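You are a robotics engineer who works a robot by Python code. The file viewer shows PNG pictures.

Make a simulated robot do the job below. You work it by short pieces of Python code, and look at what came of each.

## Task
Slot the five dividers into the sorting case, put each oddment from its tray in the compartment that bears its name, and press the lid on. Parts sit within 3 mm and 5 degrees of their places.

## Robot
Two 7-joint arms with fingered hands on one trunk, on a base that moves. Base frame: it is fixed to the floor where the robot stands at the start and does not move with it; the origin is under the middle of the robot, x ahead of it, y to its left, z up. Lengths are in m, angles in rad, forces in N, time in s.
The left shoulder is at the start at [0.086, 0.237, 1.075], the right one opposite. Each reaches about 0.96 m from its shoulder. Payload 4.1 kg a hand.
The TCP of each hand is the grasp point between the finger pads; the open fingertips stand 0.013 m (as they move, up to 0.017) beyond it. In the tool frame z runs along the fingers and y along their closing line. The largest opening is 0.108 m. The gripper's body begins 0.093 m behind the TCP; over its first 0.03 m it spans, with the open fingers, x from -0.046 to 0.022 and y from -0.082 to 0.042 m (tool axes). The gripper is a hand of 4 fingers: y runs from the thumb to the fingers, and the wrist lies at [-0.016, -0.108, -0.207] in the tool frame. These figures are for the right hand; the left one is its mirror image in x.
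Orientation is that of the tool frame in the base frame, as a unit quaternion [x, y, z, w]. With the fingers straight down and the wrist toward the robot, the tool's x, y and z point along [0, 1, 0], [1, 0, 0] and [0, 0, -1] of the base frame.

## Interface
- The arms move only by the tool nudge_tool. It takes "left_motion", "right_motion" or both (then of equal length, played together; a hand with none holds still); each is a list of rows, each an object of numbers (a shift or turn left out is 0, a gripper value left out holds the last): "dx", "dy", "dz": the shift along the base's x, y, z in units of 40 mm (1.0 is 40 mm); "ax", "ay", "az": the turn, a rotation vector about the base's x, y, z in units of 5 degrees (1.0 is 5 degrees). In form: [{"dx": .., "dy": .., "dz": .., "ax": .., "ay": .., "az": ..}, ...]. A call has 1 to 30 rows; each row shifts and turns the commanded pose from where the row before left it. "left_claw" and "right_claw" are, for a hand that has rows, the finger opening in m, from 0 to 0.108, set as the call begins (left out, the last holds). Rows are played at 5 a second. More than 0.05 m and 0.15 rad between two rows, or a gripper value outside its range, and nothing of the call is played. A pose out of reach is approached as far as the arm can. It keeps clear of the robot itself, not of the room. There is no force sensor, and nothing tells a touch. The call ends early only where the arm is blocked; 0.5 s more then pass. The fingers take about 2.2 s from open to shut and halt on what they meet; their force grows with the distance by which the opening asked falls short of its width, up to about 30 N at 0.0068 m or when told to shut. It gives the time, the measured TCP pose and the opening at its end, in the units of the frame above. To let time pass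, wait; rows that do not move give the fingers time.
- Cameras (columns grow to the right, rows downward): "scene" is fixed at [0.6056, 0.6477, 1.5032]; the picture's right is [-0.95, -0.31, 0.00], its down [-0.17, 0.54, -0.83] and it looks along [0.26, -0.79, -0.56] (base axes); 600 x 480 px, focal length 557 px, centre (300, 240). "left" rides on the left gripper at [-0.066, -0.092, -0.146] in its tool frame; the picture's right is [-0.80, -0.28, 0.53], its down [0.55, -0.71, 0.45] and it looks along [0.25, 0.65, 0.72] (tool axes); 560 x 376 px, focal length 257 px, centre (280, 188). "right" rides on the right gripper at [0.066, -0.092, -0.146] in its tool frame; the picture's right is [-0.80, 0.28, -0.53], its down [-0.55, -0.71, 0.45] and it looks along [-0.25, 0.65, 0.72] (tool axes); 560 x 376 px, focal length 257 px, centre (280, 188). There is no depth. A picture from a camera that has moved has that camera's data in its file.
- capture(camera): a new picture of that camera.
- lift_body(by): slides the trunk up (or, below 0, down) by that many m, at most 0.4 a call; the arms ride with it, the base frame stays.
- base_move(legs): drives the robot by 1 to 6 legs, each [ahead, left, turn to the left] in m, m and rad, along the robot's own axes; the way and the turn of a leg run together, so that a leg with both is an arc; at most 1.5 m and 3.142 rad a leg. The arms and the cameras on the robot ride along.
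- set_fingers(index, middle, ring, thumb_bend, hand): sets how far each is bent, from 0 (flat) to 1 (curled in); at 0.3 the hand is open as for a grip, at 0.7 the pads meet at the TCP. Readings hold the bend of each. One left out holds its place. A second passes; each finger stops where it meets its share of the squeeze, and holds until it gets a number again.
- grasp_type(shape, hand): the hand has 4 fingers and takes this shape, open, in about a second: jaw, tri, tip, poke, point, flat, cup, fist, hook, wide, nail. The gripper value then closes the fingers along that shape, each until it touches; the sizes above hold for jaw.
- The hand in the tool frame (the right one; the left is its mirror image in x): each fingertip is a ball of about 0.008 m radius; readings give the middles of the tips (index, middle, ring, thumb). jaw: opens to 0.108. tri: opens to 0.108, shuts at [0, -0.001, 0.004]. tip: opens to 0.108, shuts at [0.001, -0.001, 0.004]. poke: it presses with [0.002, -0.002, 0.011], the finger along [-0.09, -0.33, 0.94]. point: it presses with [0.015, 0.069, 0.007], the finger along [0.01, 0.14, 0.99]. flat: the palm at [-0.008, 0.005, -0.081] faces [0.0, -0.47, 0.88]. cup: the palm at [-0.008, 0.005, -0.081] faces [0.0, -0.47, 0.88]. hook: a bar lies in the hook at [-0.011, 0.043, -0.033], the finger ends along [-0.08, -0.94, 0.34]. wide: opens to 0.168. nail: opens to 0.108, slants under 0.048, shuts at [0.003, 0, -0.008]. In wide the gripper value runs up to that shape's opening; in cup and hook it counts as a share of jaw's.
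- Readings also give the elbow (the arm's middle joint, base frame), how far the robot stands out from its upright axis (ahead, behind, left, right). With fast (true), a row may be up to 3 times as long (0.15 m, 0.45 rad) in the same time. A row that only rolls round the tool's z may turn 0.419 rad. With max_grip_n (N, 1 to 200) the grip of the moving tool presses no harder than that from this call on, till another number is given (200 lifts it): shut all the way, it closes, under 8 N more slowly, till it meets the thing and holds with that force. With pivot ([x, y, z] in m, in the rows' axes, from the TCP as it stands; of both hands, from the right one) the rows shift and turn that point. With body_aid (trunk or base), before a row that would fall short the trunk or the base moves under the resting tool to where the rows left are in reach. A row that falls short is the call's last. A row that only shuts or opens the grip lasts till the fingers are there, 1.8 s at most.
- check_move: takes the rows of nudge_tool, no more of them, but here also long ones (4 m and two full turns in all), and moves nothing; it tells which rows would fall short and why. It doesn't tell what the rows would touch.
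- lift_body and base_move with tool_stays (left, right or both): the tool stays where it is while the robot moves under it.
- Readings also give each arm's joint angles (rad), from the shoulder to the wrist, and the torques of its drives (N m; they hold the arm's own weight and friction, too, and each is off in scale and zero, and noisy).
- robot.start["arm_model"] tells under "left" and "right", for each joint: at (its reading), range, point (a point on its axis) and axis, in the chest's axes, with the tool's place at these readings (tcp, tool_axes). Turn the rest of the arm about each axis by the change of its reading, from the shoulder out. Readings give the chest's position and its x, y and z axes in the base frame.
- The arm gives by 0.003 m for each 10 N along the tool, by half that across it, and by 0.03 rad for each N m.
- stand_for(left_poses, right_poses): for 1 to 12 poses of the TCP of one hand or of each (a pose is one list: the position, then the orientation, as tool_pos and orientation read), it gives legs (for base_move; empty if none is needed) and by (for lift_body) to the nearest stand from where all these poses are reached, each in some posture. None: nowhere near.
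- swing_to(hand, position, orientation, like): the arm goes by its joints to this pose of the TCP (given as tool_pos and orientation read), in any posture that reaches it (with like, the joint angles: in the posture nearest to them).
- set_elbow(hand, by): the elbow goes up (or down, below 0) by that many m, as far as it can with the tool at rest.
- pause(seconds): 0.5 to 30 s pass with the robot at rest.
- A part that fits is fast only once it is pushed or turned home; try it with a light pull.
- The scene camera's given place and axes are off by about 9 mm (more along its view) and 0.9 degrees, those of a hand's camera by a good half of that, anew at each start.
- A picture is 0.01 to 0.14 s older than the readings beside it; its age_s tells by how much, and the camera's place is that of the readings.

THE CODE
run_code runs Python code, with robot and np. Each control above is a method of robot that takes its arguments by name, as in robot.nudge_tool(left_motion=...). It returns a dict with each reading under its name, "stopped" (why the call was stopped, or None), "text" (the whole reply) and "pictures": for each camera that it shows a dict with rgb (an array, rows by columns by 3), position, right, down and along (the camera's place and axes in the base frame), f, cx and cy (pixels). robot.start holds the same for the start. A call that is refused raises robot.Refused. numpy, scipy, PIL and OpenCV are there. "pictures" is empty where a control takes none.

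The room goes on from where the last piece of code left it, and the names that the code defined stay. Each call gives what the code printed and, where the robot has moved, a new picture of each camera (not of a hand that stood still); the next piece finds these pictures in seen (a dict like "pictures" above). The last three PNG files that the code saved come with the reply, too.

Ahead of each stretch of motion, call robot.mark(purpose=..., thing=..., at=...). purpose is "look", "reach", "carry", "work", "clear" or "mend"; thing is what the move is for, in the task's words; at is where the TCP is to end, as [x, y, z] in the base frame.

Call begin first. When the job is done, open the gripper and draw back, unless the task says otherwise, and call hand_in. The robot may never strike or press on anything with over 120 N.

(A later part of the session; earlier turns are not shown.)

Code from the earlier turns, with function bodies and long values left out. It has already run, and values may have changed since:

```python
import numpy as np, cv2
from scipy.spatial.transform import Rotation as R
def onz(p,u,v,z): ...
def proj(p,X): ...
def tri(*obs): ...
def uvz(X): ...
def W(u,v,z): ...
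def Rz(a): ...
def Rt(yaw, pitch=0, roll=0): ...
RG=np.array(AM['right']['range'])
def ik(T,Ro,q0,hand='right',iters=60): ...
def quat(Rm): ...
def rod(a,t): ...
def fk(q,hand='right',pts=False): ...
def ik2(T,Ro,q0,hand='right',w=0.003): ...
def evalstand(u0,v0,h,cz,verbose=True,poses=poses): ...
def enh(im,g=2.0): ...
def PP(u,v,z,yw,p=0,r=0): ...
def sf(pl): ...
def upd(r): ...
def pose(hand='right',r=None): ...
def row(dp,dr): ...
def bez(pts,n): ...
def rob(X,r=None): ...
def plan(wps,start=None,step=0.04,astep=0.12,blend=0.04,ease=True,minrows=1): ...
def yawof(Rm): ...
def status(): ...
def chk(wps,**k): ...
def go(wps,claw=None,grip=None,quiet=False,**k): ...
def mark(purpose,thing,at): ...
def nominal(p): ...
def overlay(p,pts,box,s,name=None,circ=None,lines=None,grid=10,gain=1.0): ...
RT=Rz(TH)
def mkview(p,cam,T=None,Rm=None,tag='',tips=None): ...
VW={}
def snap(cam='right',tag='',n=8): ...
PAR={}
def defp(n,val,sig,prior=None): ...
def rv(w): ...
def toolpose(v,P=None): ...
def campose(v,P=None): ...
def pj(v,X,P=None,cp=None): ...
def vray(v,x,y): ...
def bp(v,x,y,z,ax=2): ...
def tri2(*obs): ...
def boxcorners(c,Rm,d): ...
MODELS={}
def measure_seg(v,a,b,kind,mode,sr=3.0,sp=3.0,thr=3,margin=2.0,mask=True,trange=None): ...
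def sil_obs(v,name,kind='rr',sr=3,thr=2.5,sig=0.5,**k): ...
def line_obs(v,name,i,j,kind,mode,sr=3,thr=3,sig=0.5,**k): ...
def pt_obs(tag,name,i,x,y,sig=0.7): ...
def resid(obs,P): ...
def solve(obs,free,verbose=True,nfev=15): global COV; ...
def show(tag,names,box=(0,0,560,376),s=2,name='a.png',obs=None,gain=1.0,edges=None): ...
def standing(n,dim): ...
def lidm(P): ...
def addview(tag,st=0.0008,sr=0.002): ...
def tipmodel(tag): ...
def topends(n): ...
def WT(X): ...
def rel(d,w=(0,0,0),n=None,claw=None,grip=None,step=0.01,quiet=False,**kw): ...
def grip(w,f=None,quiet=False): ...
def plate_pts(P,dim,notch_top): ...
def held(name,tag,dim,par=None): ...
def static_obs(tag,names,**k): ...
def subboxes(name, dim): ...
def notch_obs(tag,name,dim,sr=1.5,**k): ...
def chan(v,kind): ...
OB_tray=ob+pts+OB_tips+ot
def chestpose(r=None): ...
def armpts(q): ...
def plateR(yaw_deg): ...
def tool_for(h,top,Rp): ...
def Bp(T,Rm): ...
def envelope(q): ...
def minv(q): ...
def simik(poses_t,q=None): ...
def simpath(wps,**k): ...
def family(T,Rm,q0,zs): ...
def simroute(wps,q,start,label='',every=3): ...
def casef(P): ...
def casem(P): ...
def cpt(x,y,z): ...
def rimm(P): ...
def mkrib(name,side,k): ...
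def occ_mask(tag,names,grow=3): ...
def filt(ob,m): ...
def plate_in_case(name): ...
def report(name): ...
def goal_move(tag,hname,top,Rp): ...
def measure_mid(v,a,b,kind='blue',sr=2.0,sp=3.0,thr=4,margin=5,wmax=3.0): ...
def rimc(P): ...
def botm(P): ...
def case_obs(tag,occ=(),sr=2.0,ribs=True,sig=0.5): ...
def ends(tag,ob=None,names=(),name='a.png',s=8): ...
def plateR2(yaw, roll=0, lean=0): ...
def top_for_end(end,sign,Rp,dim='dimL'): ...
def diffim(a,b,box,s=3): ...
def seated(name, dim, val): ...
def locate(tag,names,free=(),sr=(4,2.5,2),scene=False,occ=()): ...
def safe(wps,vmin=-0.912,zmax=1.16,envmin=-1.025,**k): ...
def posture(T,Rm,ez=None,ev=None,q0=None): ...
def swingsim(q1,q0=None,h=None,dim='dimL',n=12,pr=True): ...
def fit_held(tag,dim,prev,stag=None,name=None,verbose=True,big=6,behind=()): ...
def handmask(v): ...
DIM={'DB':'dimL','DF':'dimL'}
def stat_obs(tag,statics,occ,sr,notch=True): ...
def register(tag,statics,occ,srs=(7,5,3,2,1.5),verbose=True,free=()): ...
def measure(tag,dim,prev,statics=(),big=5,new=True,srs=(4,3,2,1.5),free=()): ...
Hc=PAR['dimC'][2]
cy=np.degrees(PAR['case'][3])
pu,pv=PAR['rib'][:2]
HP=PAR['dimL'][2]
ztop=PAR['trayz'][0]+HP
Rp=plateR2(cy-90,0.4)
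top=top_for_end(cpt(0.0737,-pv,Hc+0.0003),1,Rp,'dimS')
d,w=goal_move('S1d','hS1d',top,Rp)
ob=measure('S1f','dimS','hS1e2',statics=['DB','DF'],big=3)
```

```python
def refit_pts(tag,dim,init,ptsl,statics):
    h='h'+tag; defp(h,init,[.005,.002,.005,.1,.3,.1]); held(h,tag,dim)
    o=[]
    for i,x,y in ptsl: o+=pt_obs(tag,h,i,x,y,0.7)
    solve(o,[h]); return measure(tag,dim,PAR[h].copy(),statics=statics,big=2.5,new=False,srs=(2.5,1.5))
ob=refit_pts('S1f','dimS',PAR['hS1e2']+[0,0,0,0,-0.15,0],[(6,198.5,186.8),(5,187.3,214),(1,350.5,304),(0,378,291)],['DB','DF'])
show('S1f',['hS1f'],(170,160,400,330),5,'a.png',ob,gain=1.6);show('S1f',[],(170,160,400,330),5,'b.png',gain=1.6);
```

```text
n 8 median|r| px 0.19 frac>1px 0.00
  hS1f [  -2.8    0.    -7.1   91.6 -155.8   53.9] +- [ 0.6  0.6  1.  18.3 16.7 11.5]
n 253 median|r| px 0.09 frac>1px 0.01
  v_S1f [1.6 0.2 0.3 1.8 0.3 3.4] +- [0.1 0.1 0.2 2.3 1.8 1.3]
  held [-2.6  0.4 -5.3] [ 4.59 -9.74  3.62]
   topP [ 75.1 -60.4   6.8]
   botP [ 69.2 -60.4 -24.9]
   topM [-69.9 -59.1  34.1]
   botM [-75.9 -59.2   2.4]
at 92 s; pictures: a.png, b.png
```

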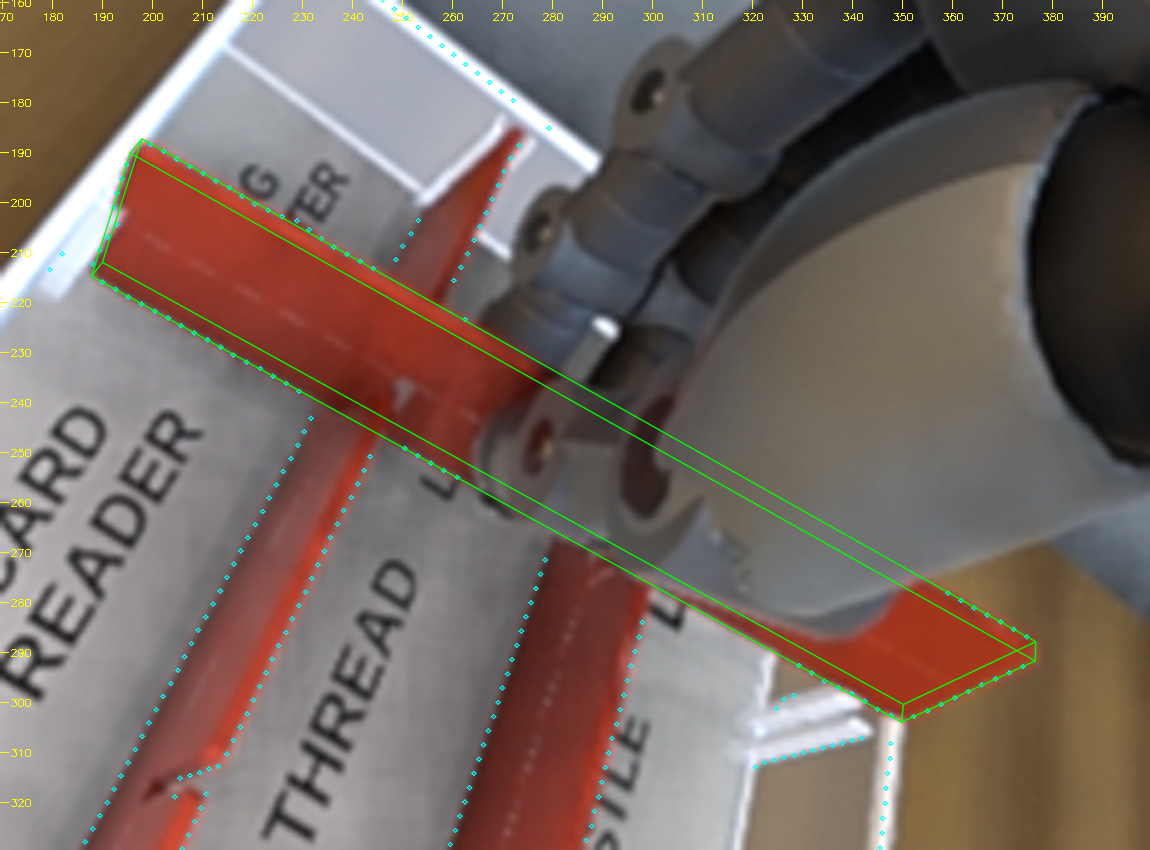

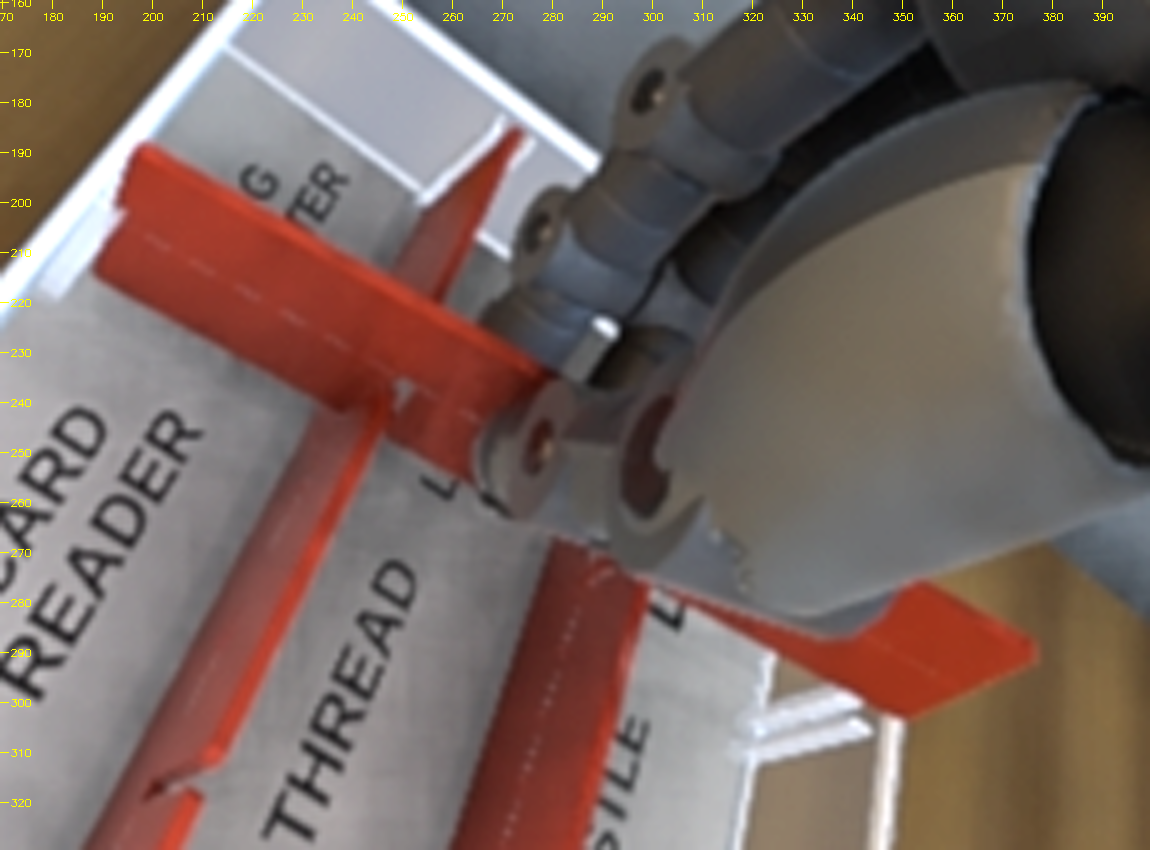

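```python
mark('mend','first short divider',WT(cpt(0.005,-pv,Hc+0.02)))
Rp=plateR2(cy-90,4.0); top=top_for_end(cpt(0.0742,-pv,Hc-0.0075),1,Rp,'dimS'); d,w=goal_move('S1f','hS1f',top,Rp); print(d,np.degrees(w))
rel(d,w,n=4)
ob=measure('S1g','dimS','hS1f',statics=['DB','DF'],big=4); ends('S1g',ob)
```

```text
[0.0008 0.     0.0097] [ 0.3444 -6.6435  0.4862]
t 93.0 uvz [ 1.1886 -0.9514  0.8266] yaw -84.81 tilt [-4.76  5.61 -0.23] w 0.0001 q [0.145, 0.909, -0.283, 1.307, 0.211, -1.452, 1.95] elbow [ 0.81 -0.86  1.08] chest z 1.3091
  tips [[0.0105, 0.0075, 0.004], [-0.0089, 0.007, 0.0038], [-0.0268, -0.0035, -0.0714], [0.0008, -0.0068, 0.0028]] bend [0.7, 0.7, 1.0, 0.7] tq [11.51, 20.65, 7.69, 3.79, -1.83, 0.03, 0.01]
n 296 median|r| px 0.15 frac>1px 0.00
  v_S1g [ 2.  -0.8 -0.2 -1.7 -3.2  3.3] +- [0.1 0.2 0.1 2.4 1.9 1.1]
  held [-2.6  0.3 -5.1] [ 4.06 -9.59  2.78]
   topP [ 76.  -58.8  25. ]
   botP [ 73.9 -59.3  -7.2]
   topM [-71.3 -60.4  34.4]
   botM [-73.3 -60.9   2.2]
at 93 s; pictures: scene, right, a.png
```

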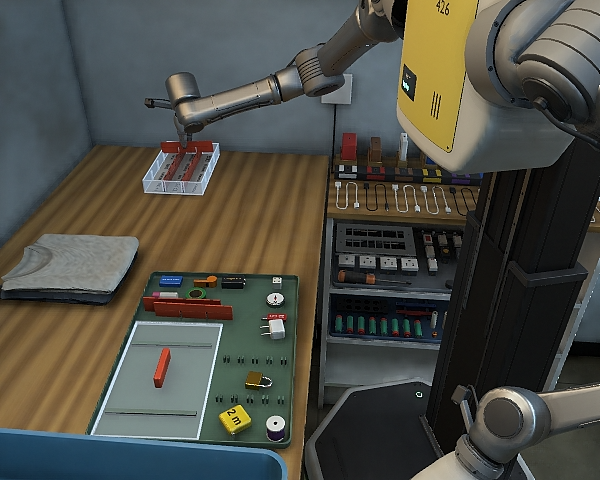

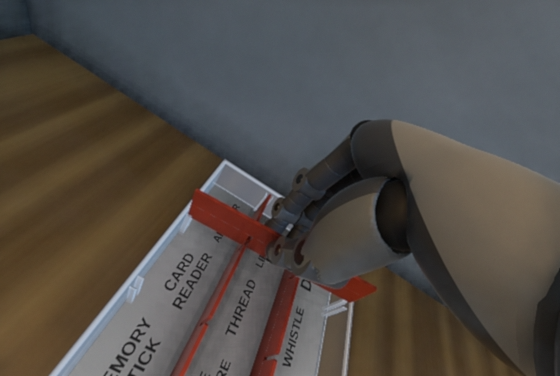

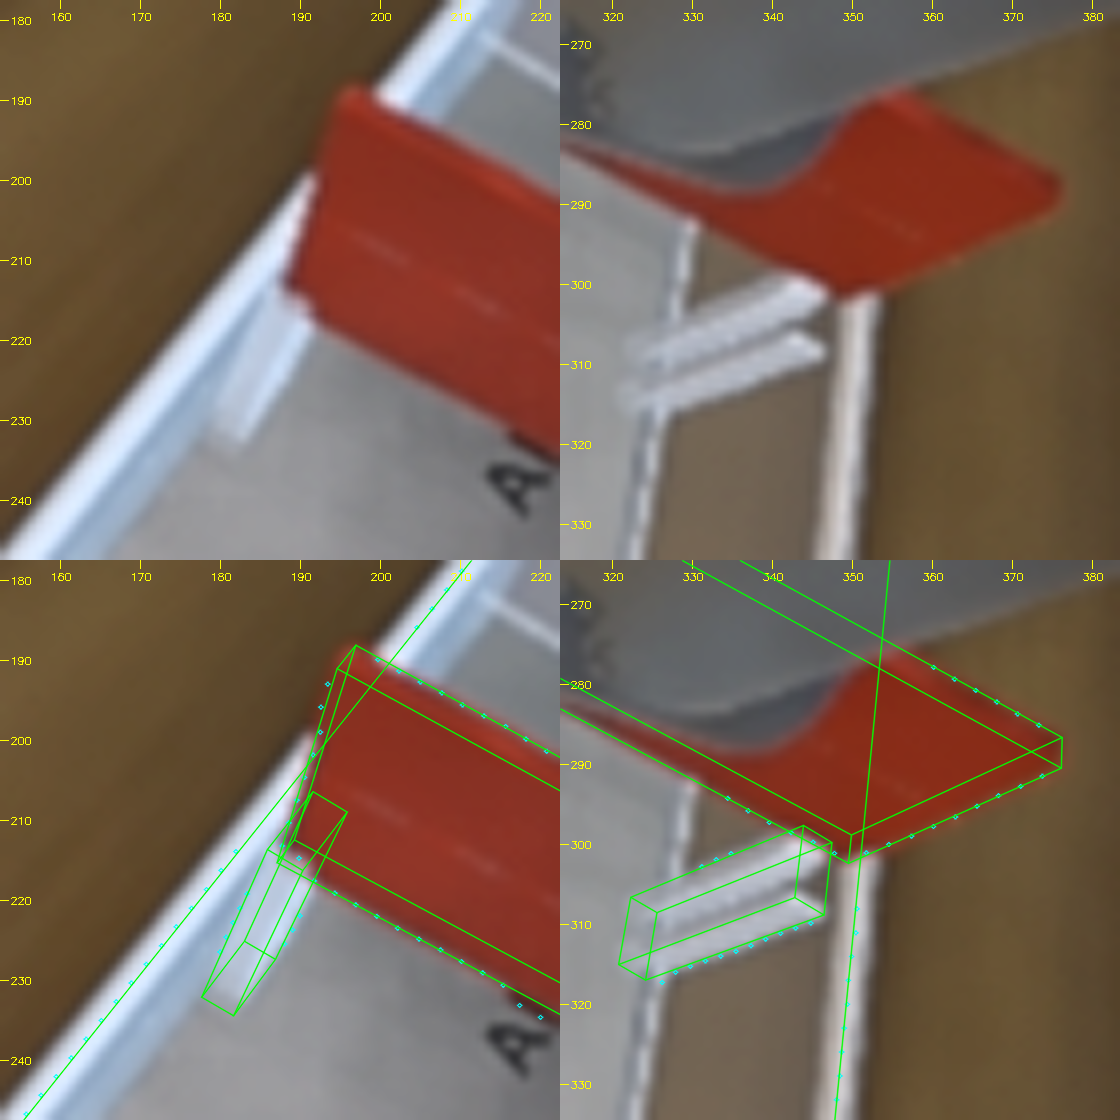

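```python
Rp=plateR2(cy-90,1.2); top=top_for_end(cpt(0.0745,-pv,Hc-0.009),1,Rp,'dimS'); d,w=goal_move('S1g','hS1g',top,Rp); print(d,np.degrees(w))
upd(robot.nudge_tool(right_motion=[row(RT@[d[0]*0.6,d[1],0],[0,0,w[2]])]+[row(RT@[d[0]*0.4/3,0,d[2]/3],RT@[w[0]/3,w[1]/3,0])]*3)); status()
ob=measure('S1h','dimS','hS1g',statics=['DB','DF'],big=6); ends('S1h',ob)
```

```text
[-0.0007 -0.0002 -0.0047] [ 0.9133 -2.414  -0.6583]
t 94.3 uvz [ 1.1868 -0.9533  0.8201] yaw -85.77 tilt [-4.07  8.19 -0.29] w 0.0001 q [0.12, 0.901, -0.262, 1.318, 0.197, -1.421, 1.986] elbow [ 0.8  -0.86  1.07] chest z 1.3092
  tips [[0.0092, 0.0073, 0.0036], [-0.0089, 0.007, 0.0038], [-0.0268, -0.0035, -0.0714], [0.0008, -0.0068, 0.0028]] bend [0.7, 0.7, 1.0, 0.7] tq [11.18, 19.45, 7.12, 4.17, -1.67, -0.12, -0.02]
n 288 median|r| px 0.13 frac>1px 0.00
  v_S1h [ 1.3 -0.2  0.7  0.1 -2.   0.1] +- [0.1 0.1 0.1 2.4 1.9 1.1]
  held [-3.1  0.4 -4.9] [ 4.69 -7.55  2.46]
   topP [ 74.1 -60.   25.7]
   botP [ 74.6 -59.6  -6.5]
   topM [-73.5 -60.6  23.7]
   botM [-73.  -60.2  -8.6]
at 94 s; pictures: scene, right, a.png
```

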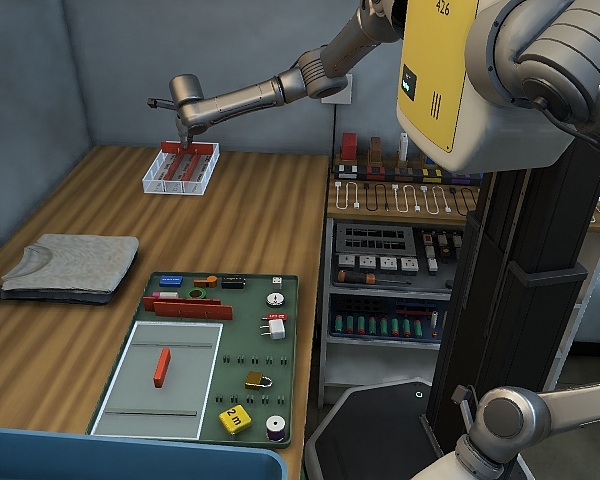

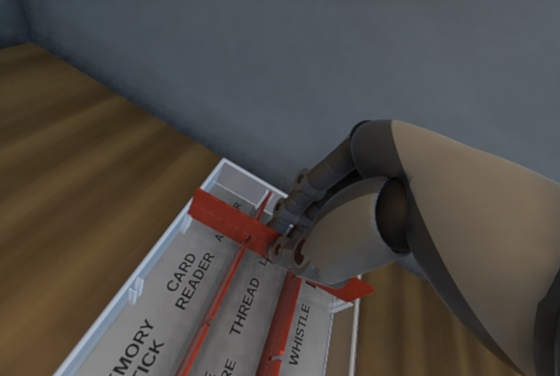

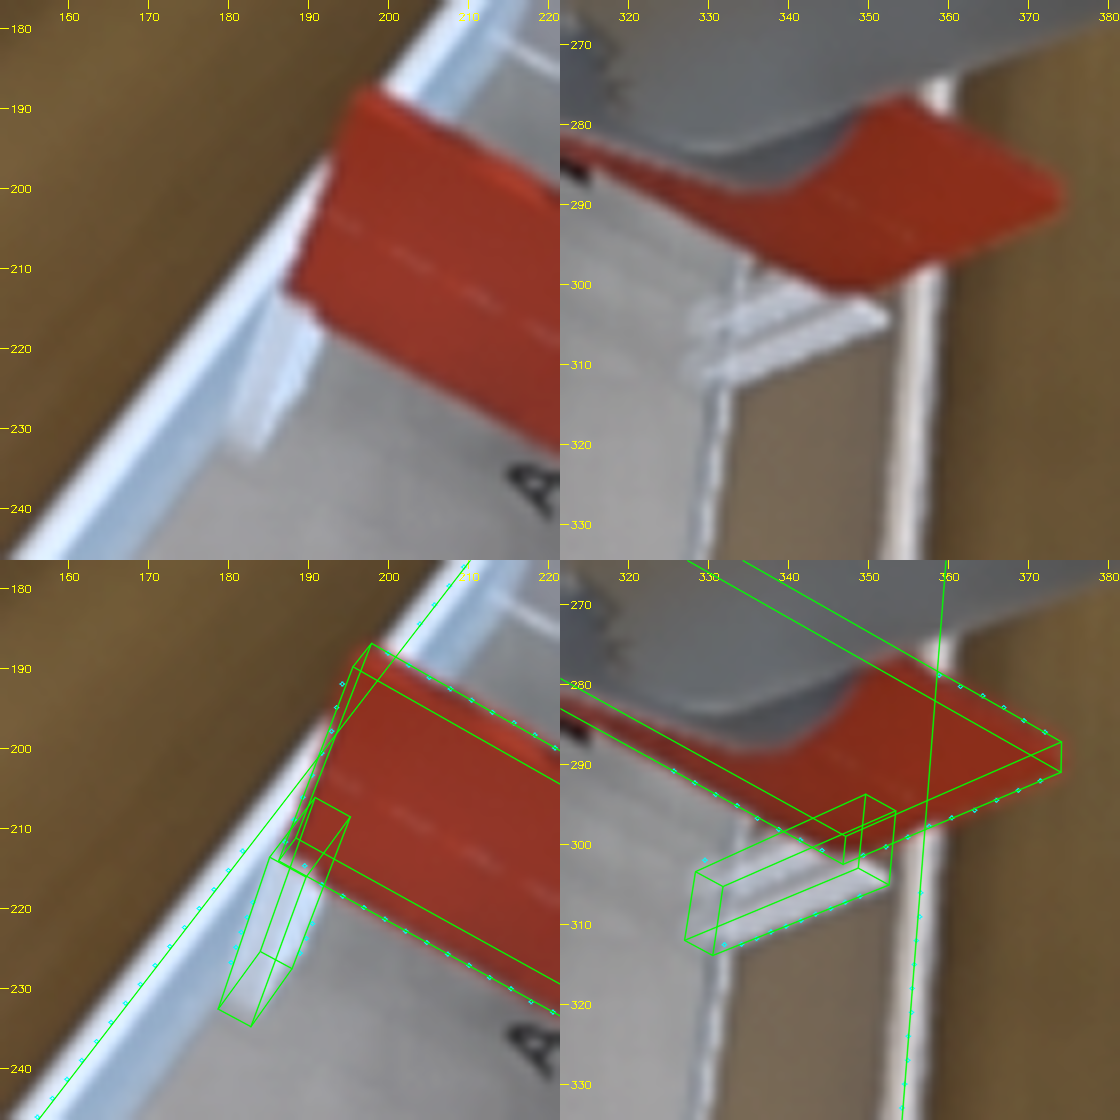

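```python
mark('work','first short divider',WT(cpt(0.005,-pv,Hc-0.006)))
upd(robot.nudge_tool(right_motion=[row(RT@[-0.0006,0.0002,-0.001],[0,0,0])]+[row([0,0,-0.0047],[0,0,0])]*3)); status()
ob=measure('S1i','dimS','hS1h',statics=['DB','DF'],big=6); ends('S1i',ob)
```

```text
t 95.6 uvz [ 1.1874 -0.9526  0.8059] yaw -85.77 tilt [-4.07  8.19 -0.29] w 0.0006 q [0.129, 0.89, -0.293, 1.276, 0.194, -1.382, 2.005] elbow [ 0.8  -0.85  1.07] chest z 1.3097
  tips [[0.0099, 0.0071, 0.0043], [-0.0089, 0.007, 0.0038], [-0.0268, -0.0035, -0.0714], [0.0004, -0.0083, 0.0034]] bend [0.7, 0.7, 1.0, 0.71] tq [11.01, 20.14, 6.94, 3.82, -1.8, -0.19, 0.07]
n 283 median|r| px 0.26 frac>1px 0.01
  v_S1i [ 0.6 -0.9 -0.5  0.3 -5.6  4.3] +- [0.1 0.1 0.1 2.3 1.9 1.2]
  held [-3.2 -0.1 -5.4] [ 4.21 -6.72  2.03]
   topP [ 73.5 -58.7  12.5]
   botP [ 74.6 -58.5 -19.8]
   topM [-74.  -61.    7.7]
   botM [-72.9 -60.9 -24.6]
at 96 s; pictures: scene, right, a.png
```

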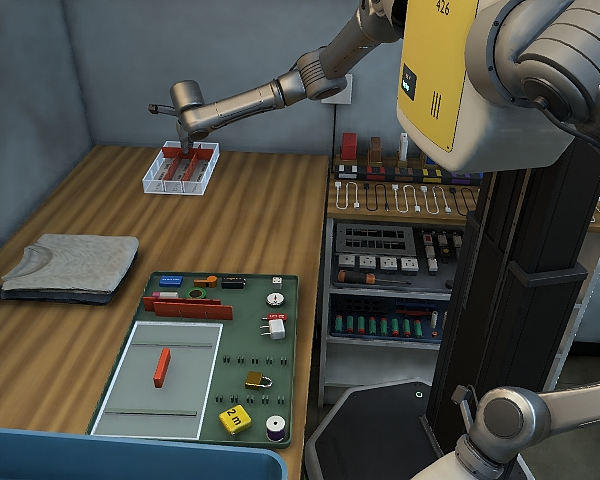

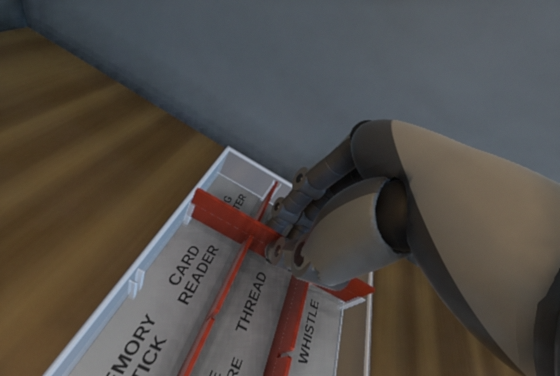

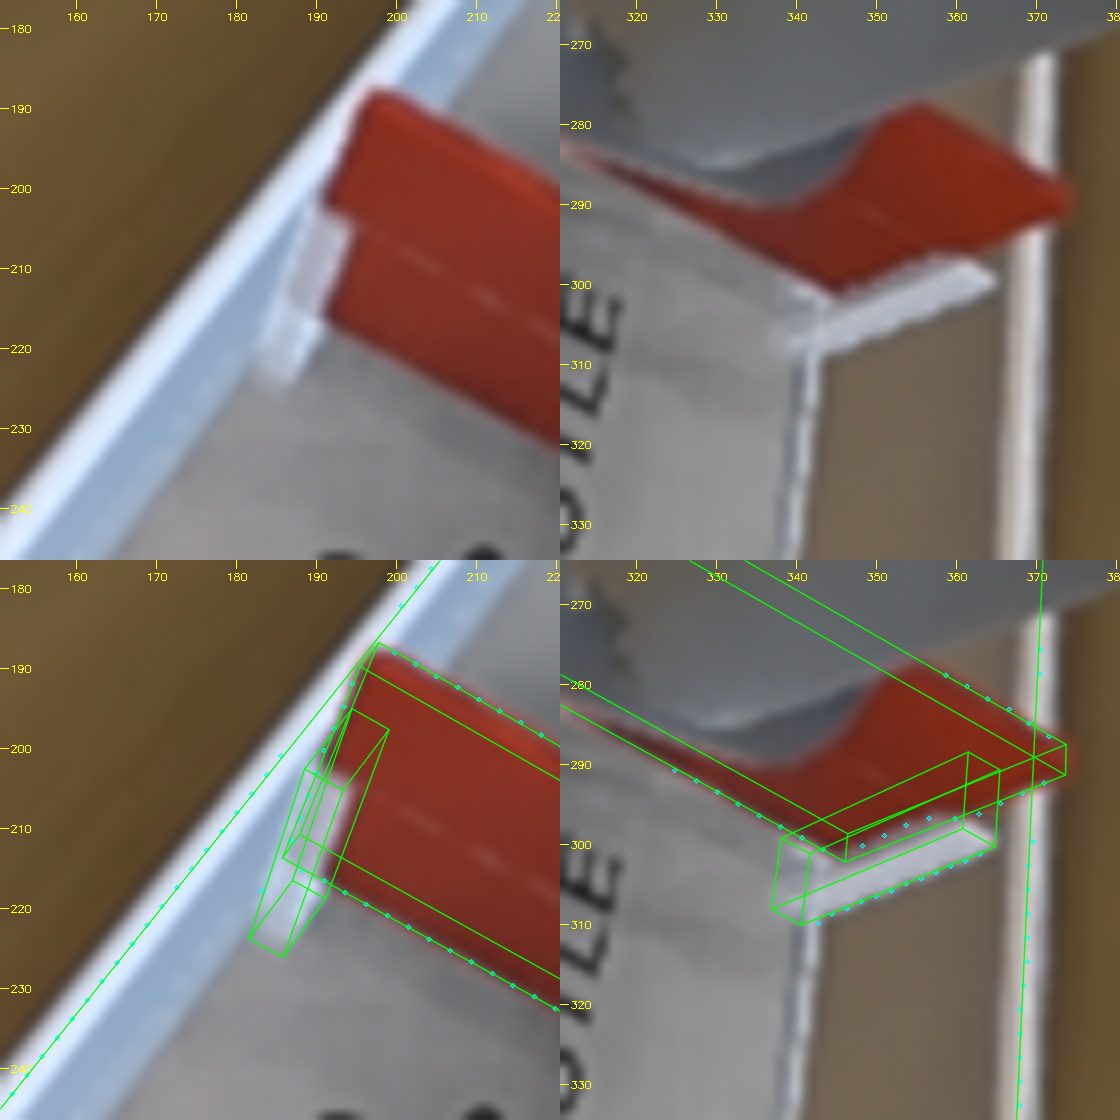

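```python
rel([-0.0003,0,-0.0142],n=3)
ob=measure('S1j','dimS','hS1i',statics=['DB','DF'],big=3)
show('S1j',[],(160,120,420,330),4.5,'a.png',gain=1.6);
```

```text
t 96.7 uvz [ 1.1874 -0.9532  0.7942] yaw -85.79 tilt [-4.2   8.29 -0.3 ] w 0.0 q [0.138, 0.873, -0.305, 1.237, 0.18, -1.356, 2.012] elbow [ 0.8  -0.85  1.06] chest z 1.3103
  tips [[0.0107, 0.0079, 0.0031], [-0.0089, 0.007, 0.0038], [-0.0268, -0.0035, -0.0714], [0.0008, -0.007, 0.0034]] bend [0.7, 0.7, 1.0, 0.7] tq [10.22, 17.43, 5.99, 2.85, -1.07, -0.23, -0.08]
n 286 median|r| px 0.14 frac>1px 0.02
  v_S1j [ 0.7 -0.1  0.5 -0.7 -3.3  2.7] +- [0.1 0.1 0.1 2.2 1.7 1.1]
  held [-2.4  2.4 -2.9] [ 4.55 -8.09  2.23]
   topP [ 74.4 -60.7  -3.3]
   botP [ 74.7 -60.5 -35.6]
   topM [-73.1 -62.2  -4.4]
   botM [-72.9 -62.  -36.7]
at 97 s; pictures: scene, right, a.png
```

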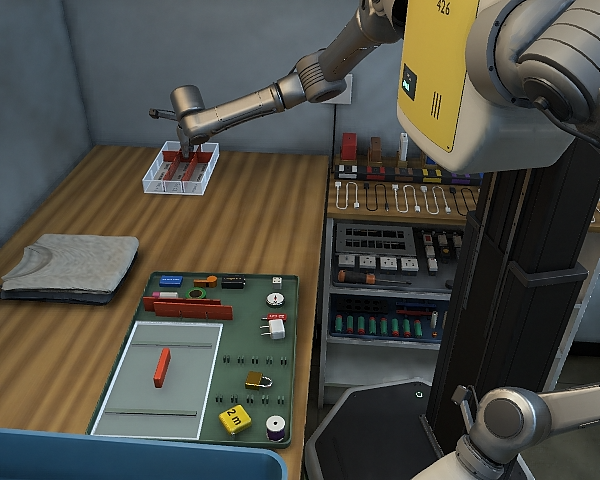

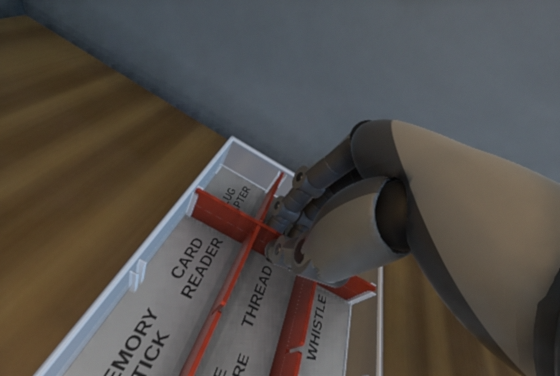

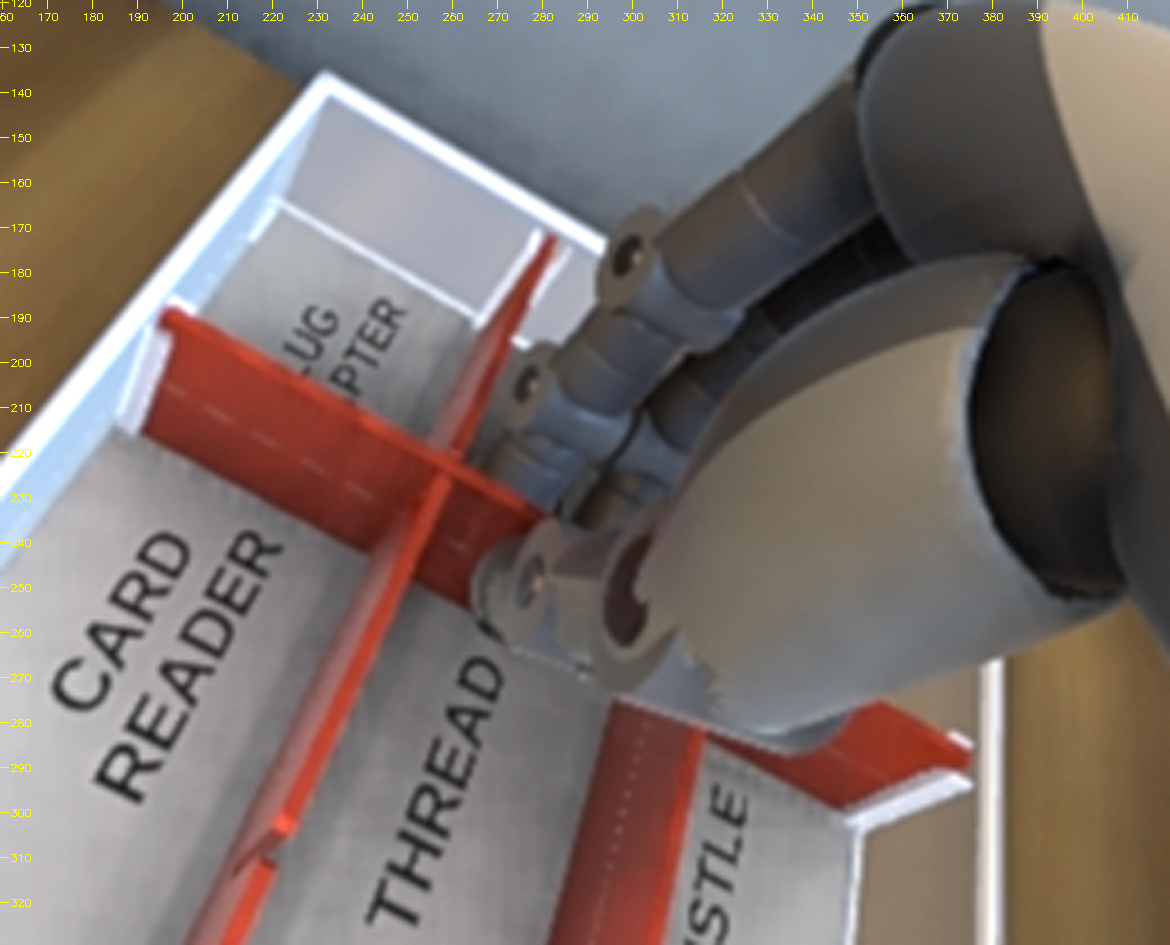

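```python
seated('DR','dimS',[0,-pv,-0.002,-np.pi/2,0,0]); DIM['DR']='dimS'
mark('clear','first short divider',WT(cpt(0.005,-pv,Hc+0.05)))
grip(0.009,quiet=True)
u,v,yaw,_=PAR['S2']
hwant=np.array([-0.0587,0.0003,-0.003,np.radians(4.0),0,0])
Tg,Rg=tool_for(hwant,[u,v,ztop],plateR(np.degrees(yaw)+90)); print(Tg)
T,Rm=pose()
wps=[(T+[0,0,0.065],Rm),(W(1.10,-0.62,0.89),Rt(0)),Bp(Tg+[0,-0.02,0.075],Rg),Bp(Tg+[0,0,0.035],Rg)]
if safe(wps,astep=0.14) and chk(wps,astep=0.14):
    rows,_=plan(wps,astep=0.14); print(len(rows))
```

```text
[ 0.9465 -0.3052  0.7955]
  sim elbow vmin -0.908 zmax 1.12 zmin 1.07 env -0.983 end [ 0.93 -0.76  1.1 ] [ 0.63  0.82 -1.34  2.09  0.67 -0.69  0.18] OK
27 every row is in reach
27
at 98 s; pictures: scene, right
```

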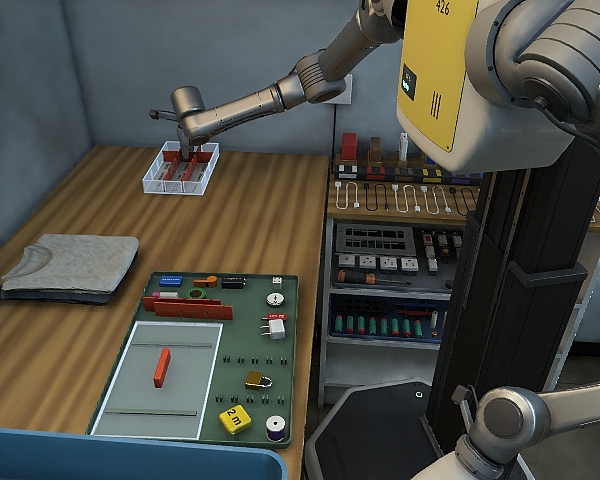

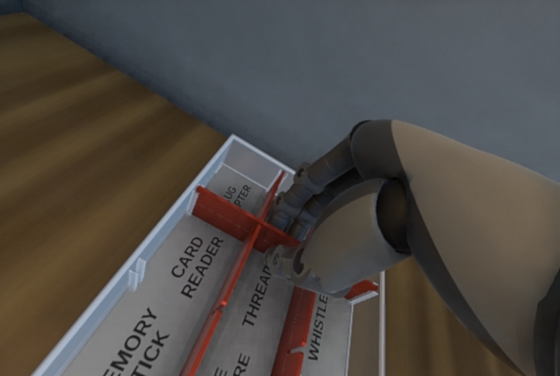

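```python
def elb(wps,**k):
    rows,ps=plan(wps,**k); qs=simik([(RT.T@p,RT.T@r) for p,r in ps[1:]]); E=np.array([armpts(x)[2][3] for x in qs]); mg=min(np.minimum(x-RG[:,0],RG[:,1]-x).min() for x in qs)
    return len(rows),E[:,1].min().round(3),E[:,2].max().round(2),E[-1].round(2).tolist(),round(mg,2)
for via in [(1.10,-0.62,0.86,0),(1.16,-0.62,0.86,0),(1.16,-0.58,0.87,-10),(1.18,-0.55,0.87,-30),(1.05,-0.62,0.86,0),(1.05,-0.66,0.85,-30),(1.16,-0.55,0.86,20)]:
    print(via,elb([(T+[0,0,0.055],Rm),(W(*via[:3]),Rt(via[3])),Bp(Tg+[0,-0.02,0.065],Rg),Bp(Tg+[0,0,0.035],Rg)],astep=0.14,blend=0.05))
```

```text
(1.1, -0.62, 0.86, 0) (27, np.float64(-0.903), np.float64(1.13), [0.93, -0.76, 1.11], np.float64(0.29))
(1.16, -0.62, 0.86, 0) (27, np.float64(-0.889), np.float64(1.13), [0.93, -0.76, 1.1], np.float64(0.32))
(1.16, -0.58, 0.87, -10) (27, np.float64(-0.874), np.float64(1.13), [0.93, -0.76, 1.11], np.float64(0.32))
(1.18, -0.55, 0.87, -30) (30, np.float64(-0.866), np.float64(1.14), [0.94, -0.76, 1.12], np.float64(0.33))
(1.05, -0.62, 0.86, 0) (27, np.float64(-0.914), np.float64(1.13), [0.94, -0.76, 1.11], np.float64(0.25))
(1.05, -0.66, 0.85, -30) (28, np.float64(-0.89), np.float64(1.15), [0.95, -0.75, 1.12], np.float64(0.24))
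(1.16, -0.55, 0.86, 20) (27, np.float64(-0.89), np.float64(1.13), [0.93, -0.76, 1.1], np.float64(0.33))
at 98 s; pictures: none, as the robot has not moved
```

```python
mark('reach','second short divider',WT(Tg))
go([(T+[0,0,0.06],Rm),(W(1.16,-0.58,0.875),Rt(-10)),Bp(Tg+[0,-0.02,0.065],Rg),Bp(Tg+[0,0,0.035],Rg)],astep=0.14,blend=0.05,claw=0.012)
snap('right','S2a'); addview('S2a',0.001,0.003); snap('scene','sS2a',12)
show('S2a',['S2','S3','lid'],name='a.png',gain=1.3); show('sS2a',['S2','S3'],(135,250,265,330),9,'b.png');
```

```text
t 104.7 uvz [ 0.9468 -0.3047  0.8297] yaw 91.44 tilt [-4.07  0.16 -0.01] w 0.014 q [0.656, 0.834, -1.379, 2.098, 0.639, -0.667, 0.223] elbow [ 0.93 -0.76  1.11] chest z 1.3087
  tips [[0.0105, 0.0142, 0.0038], [-0.0105, 0.0134, 0.0043], [-0.0272, -0.0071, -0.0598], [-0.0006, -0.0133, 0.0032]] bend [0.66, 0.66, 0.95, 0.65] tq [15.6, 8.12, 7.33, 5.81, -1.05, 0.74, -0.02]
  err mm [ 0.3  0.5 -0.8] deg [ 0.06  0.16 -0.05]
at 105 s; pictures: scene, right, a.png, b.png
```

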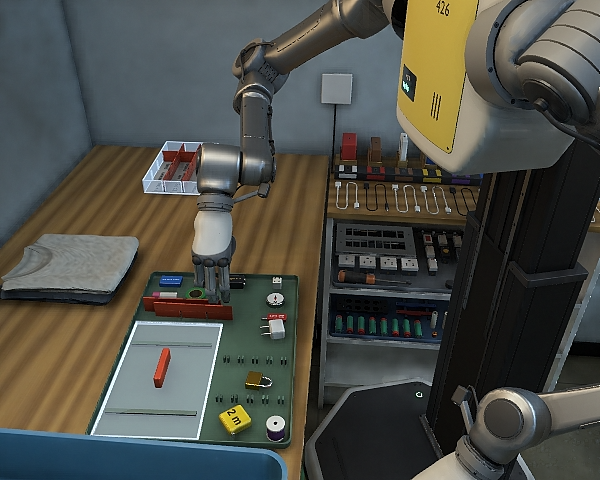

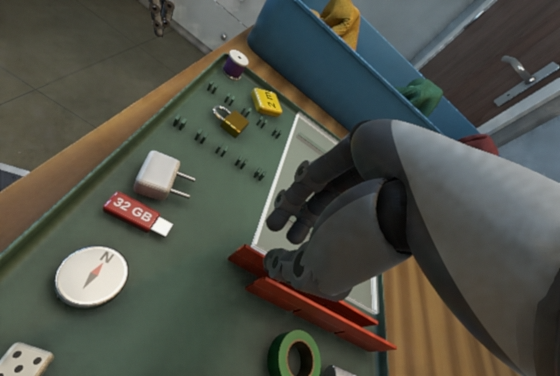

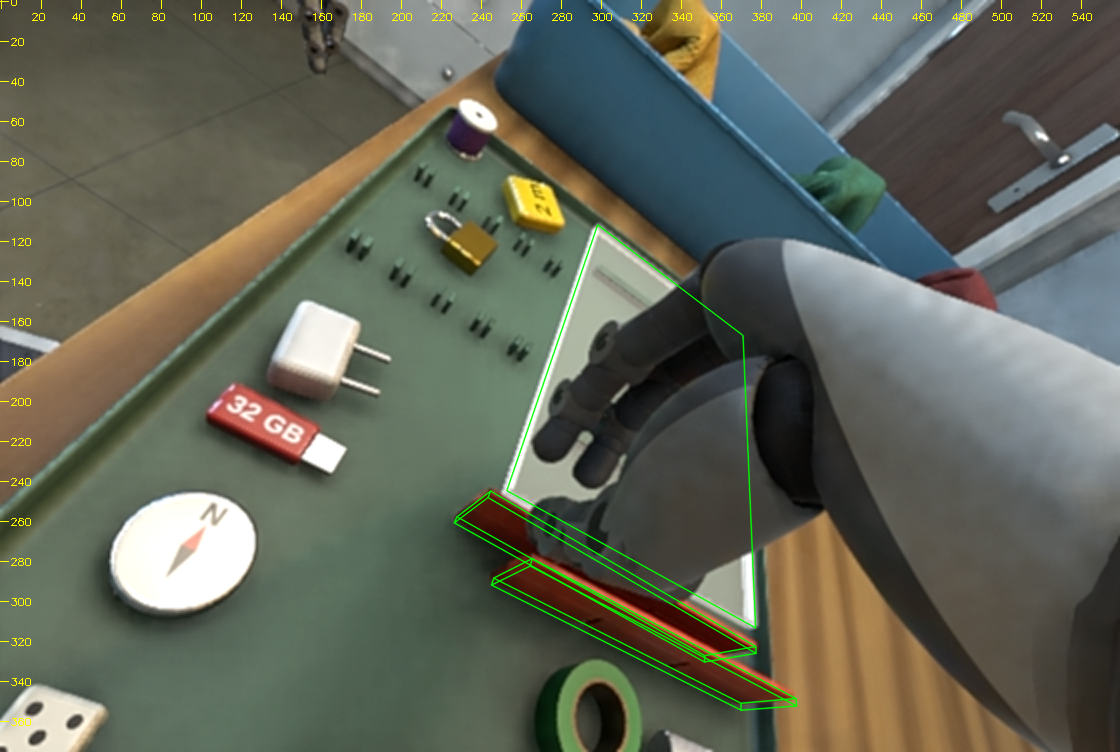

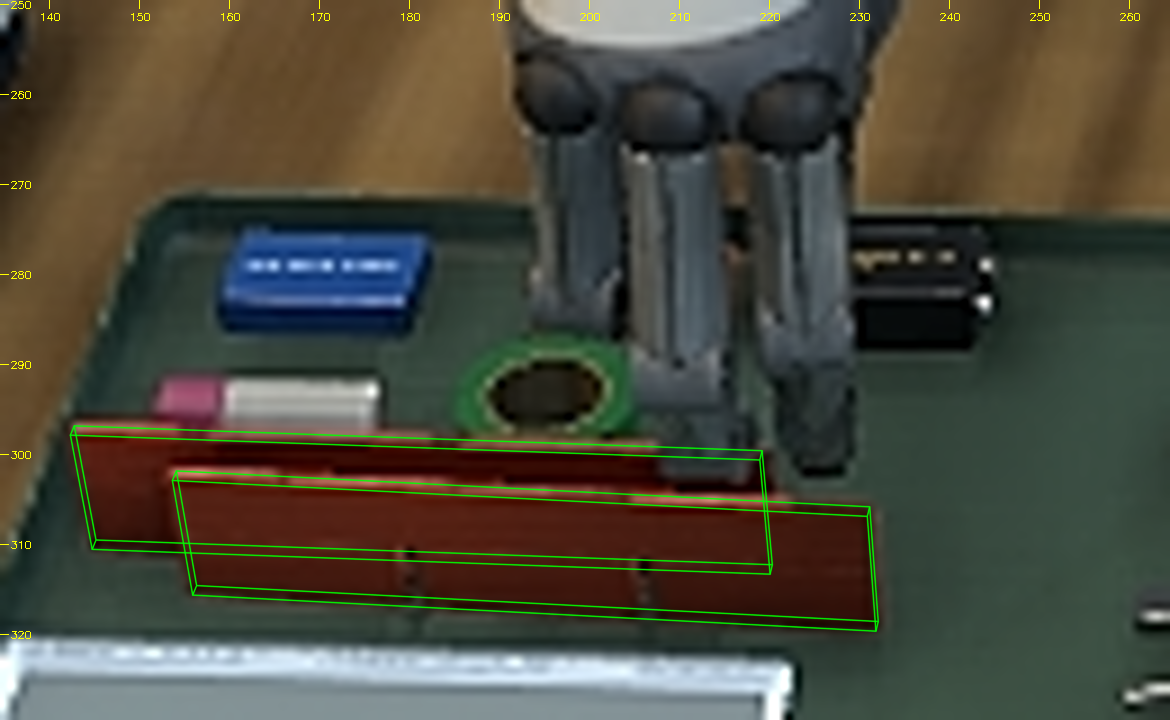

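```python
for it,s in enumerate((3,2,1.5)):
    ob=filt(static_obs('S2a',['S2'],sr=s),occ_mask('S2a',['S3'],2))+filt(static_obs('S2a',['S3'],sr=s),occ_mask('S2a',['S2'],1))
    solve(ob+[o for o in OB_tray if o[2].startswith(('S2','S3'))],['v_S2a','S2','S3'],verbose=it==2,nfev=5)
T,Rm=toolpose(VW['S2a']); print(T)
for n in('S2e','S3e'): print(n,(MODELS[n](PAR)-T)@Rm, MODELS[n](PAR))
show('S2a',['S2','S3'],(215,200,410,370),6,'a.png',ob,gain=1.5);
```

```text
n 765 median|r| px 0.37 frac>1px 0.12
  v_S2a [ 0.8 -1.4 -0.1 -0.1  0.7 -2.6] +- [0.4 0.4 0.6 2.8 2.5 1.9]
  S2 [1005.5 -303.6   26.9    0.6] +- [0.3 0.1 1.7 1.9]
  S3 [1030.5 -317.    49.5   -0.5] +- [0.3 0.1 2.  1.9]
[ 0.9479 -0.3061  0.83  ]
S2e [[ 0.0161 -0.0014  0.0316]
 [-0.1315 -0.0008  0.0312]] [[ 0.9318 -0.3056  0.7985]
 [ 1.0793 -0.3016  0.7985]]
S3e [[-0.0086 -0.017   0.0304]
 [-0.1561 -0.0131  0.0302]] [[ 0.9568 -0.3207  0.7985]
 [ 1.1042 -0.3134  0.7985]]
at 105 s; pictures: a.png
```

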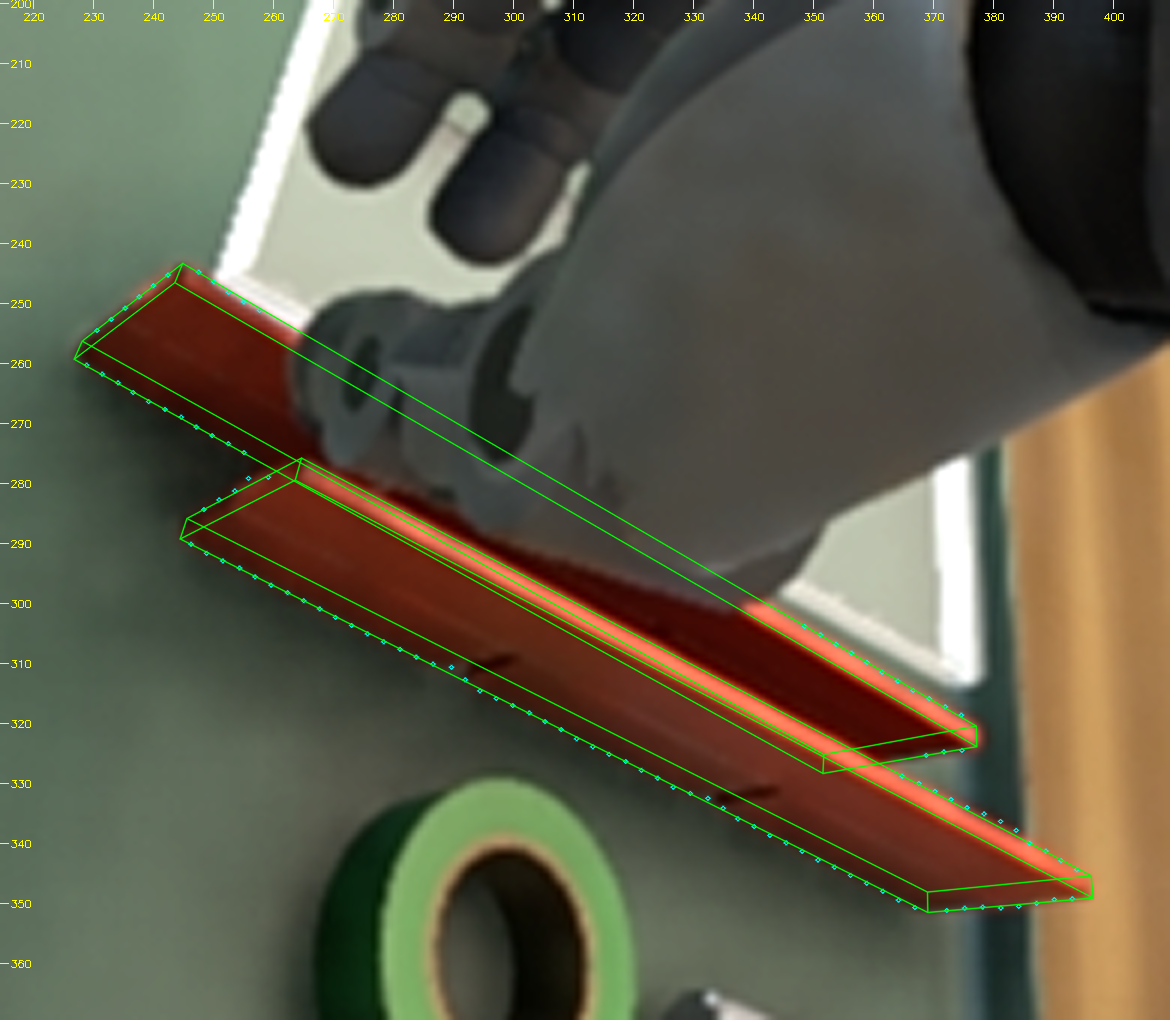

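```python
u,v,yaw,_=PAR['S2']
hwant=np.array([-0.0595,-0.0052,-0.002,np.radians(4.0),0,np.radians(5)])
Tg,Rg=tool_for(hwant,[u,v,ztop],plateR(np.degrees(yaw)+90)); print(Tg,(MODELS['S2e'](PAR)-Tg)@Rg)
d=Tg-T; w=R.from_matrix(Rg@Rm.T).as_rotvec(); print(d,np.degrees(w))
upd(robot.nudge_tool(right_motion=[row(RT@[d[0],d[1],-0.010],RT@w)]+[row([0,0,(d[2]+0.010)/3],[0,0,0])]*3,right_claw=0.0095)); status()
snap('right','S2b'); addview('S2b',0.001,0.003); snap('scene','sS2b',12)
for it,s in enumerate((3,2,1.5)):
    ob=filt(static_obs('S2b',['S2'],sr=s),occ_mask('S2b',['S3'],2))+filt(static_obs('S2b',['S3'],sr=s),occ_mask('S2b',['S2'],1))
    solve(ob,['v_S2b'],verbose=it==2,nfev=5)
T,Rm=toolpose(VW['S2b']); print(T)
for n in('S2e','S3e'): print(n,(MODELS[n](PAR)-T)@Rm)
show('S2b',['S2','S3'],(215,180,430,370),5,'a.png',ob,gain=1.5); show('sS2b',['S2','S3'],(135,250,265,330),9,'b.png');
```

```text
[ 0.9458 -0.3051  0.7967] [[ 0.014   0.0012 -0.0018]
 [-0.133  -0.0116 -0.0022]]
[-0.0021  0.001  -0.0333] [-0.0844 -0.3507  5.2217]
t 105.9 uvz [ 0.9447 -0.3046  0.7973] yaw 96.56 tilt [-4.16 -0.15  0.01] w 0.0079 q [0.686, 0.808, -1.45, 2.009, 0.709, -0.574, 0.094] elbow [ 0.94 -0.75  1.1 ] chest z 1.3087
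  tips [[0.0086, 0.0121, 0.0045], [-0.0097, 0.0129, 0.0045], [-0.0272, -0.0082, -0.06], [0.0006, -0.0131, 0.0043]] bend [0.66, 0.66, 0.95, 0.68] tq [15.21, 7.56, 7.94, 5.73, -1.02, 0.63, 0.06]
n 110 median|r| px 0.16 frac>1px 0.04
  v_S2b [ 0.8 -0.7 -0.2  0.7  0.4 -1.6] +- [0.2 0.3 0.5 2.8 2.4 1.6]
[ 0.9454 -0.3053  0.7973]
S2e [[ 0.0136  0.0013 -0.0011]
 [-0.1334 -0.0114 -0.0016]]
S3e [[-0.0096 -0.0165 -0.0024]
 [-0.1568 -0.0259 -0.0026]]
at 106 s; pictures: scene, right, a.png, b.png
```

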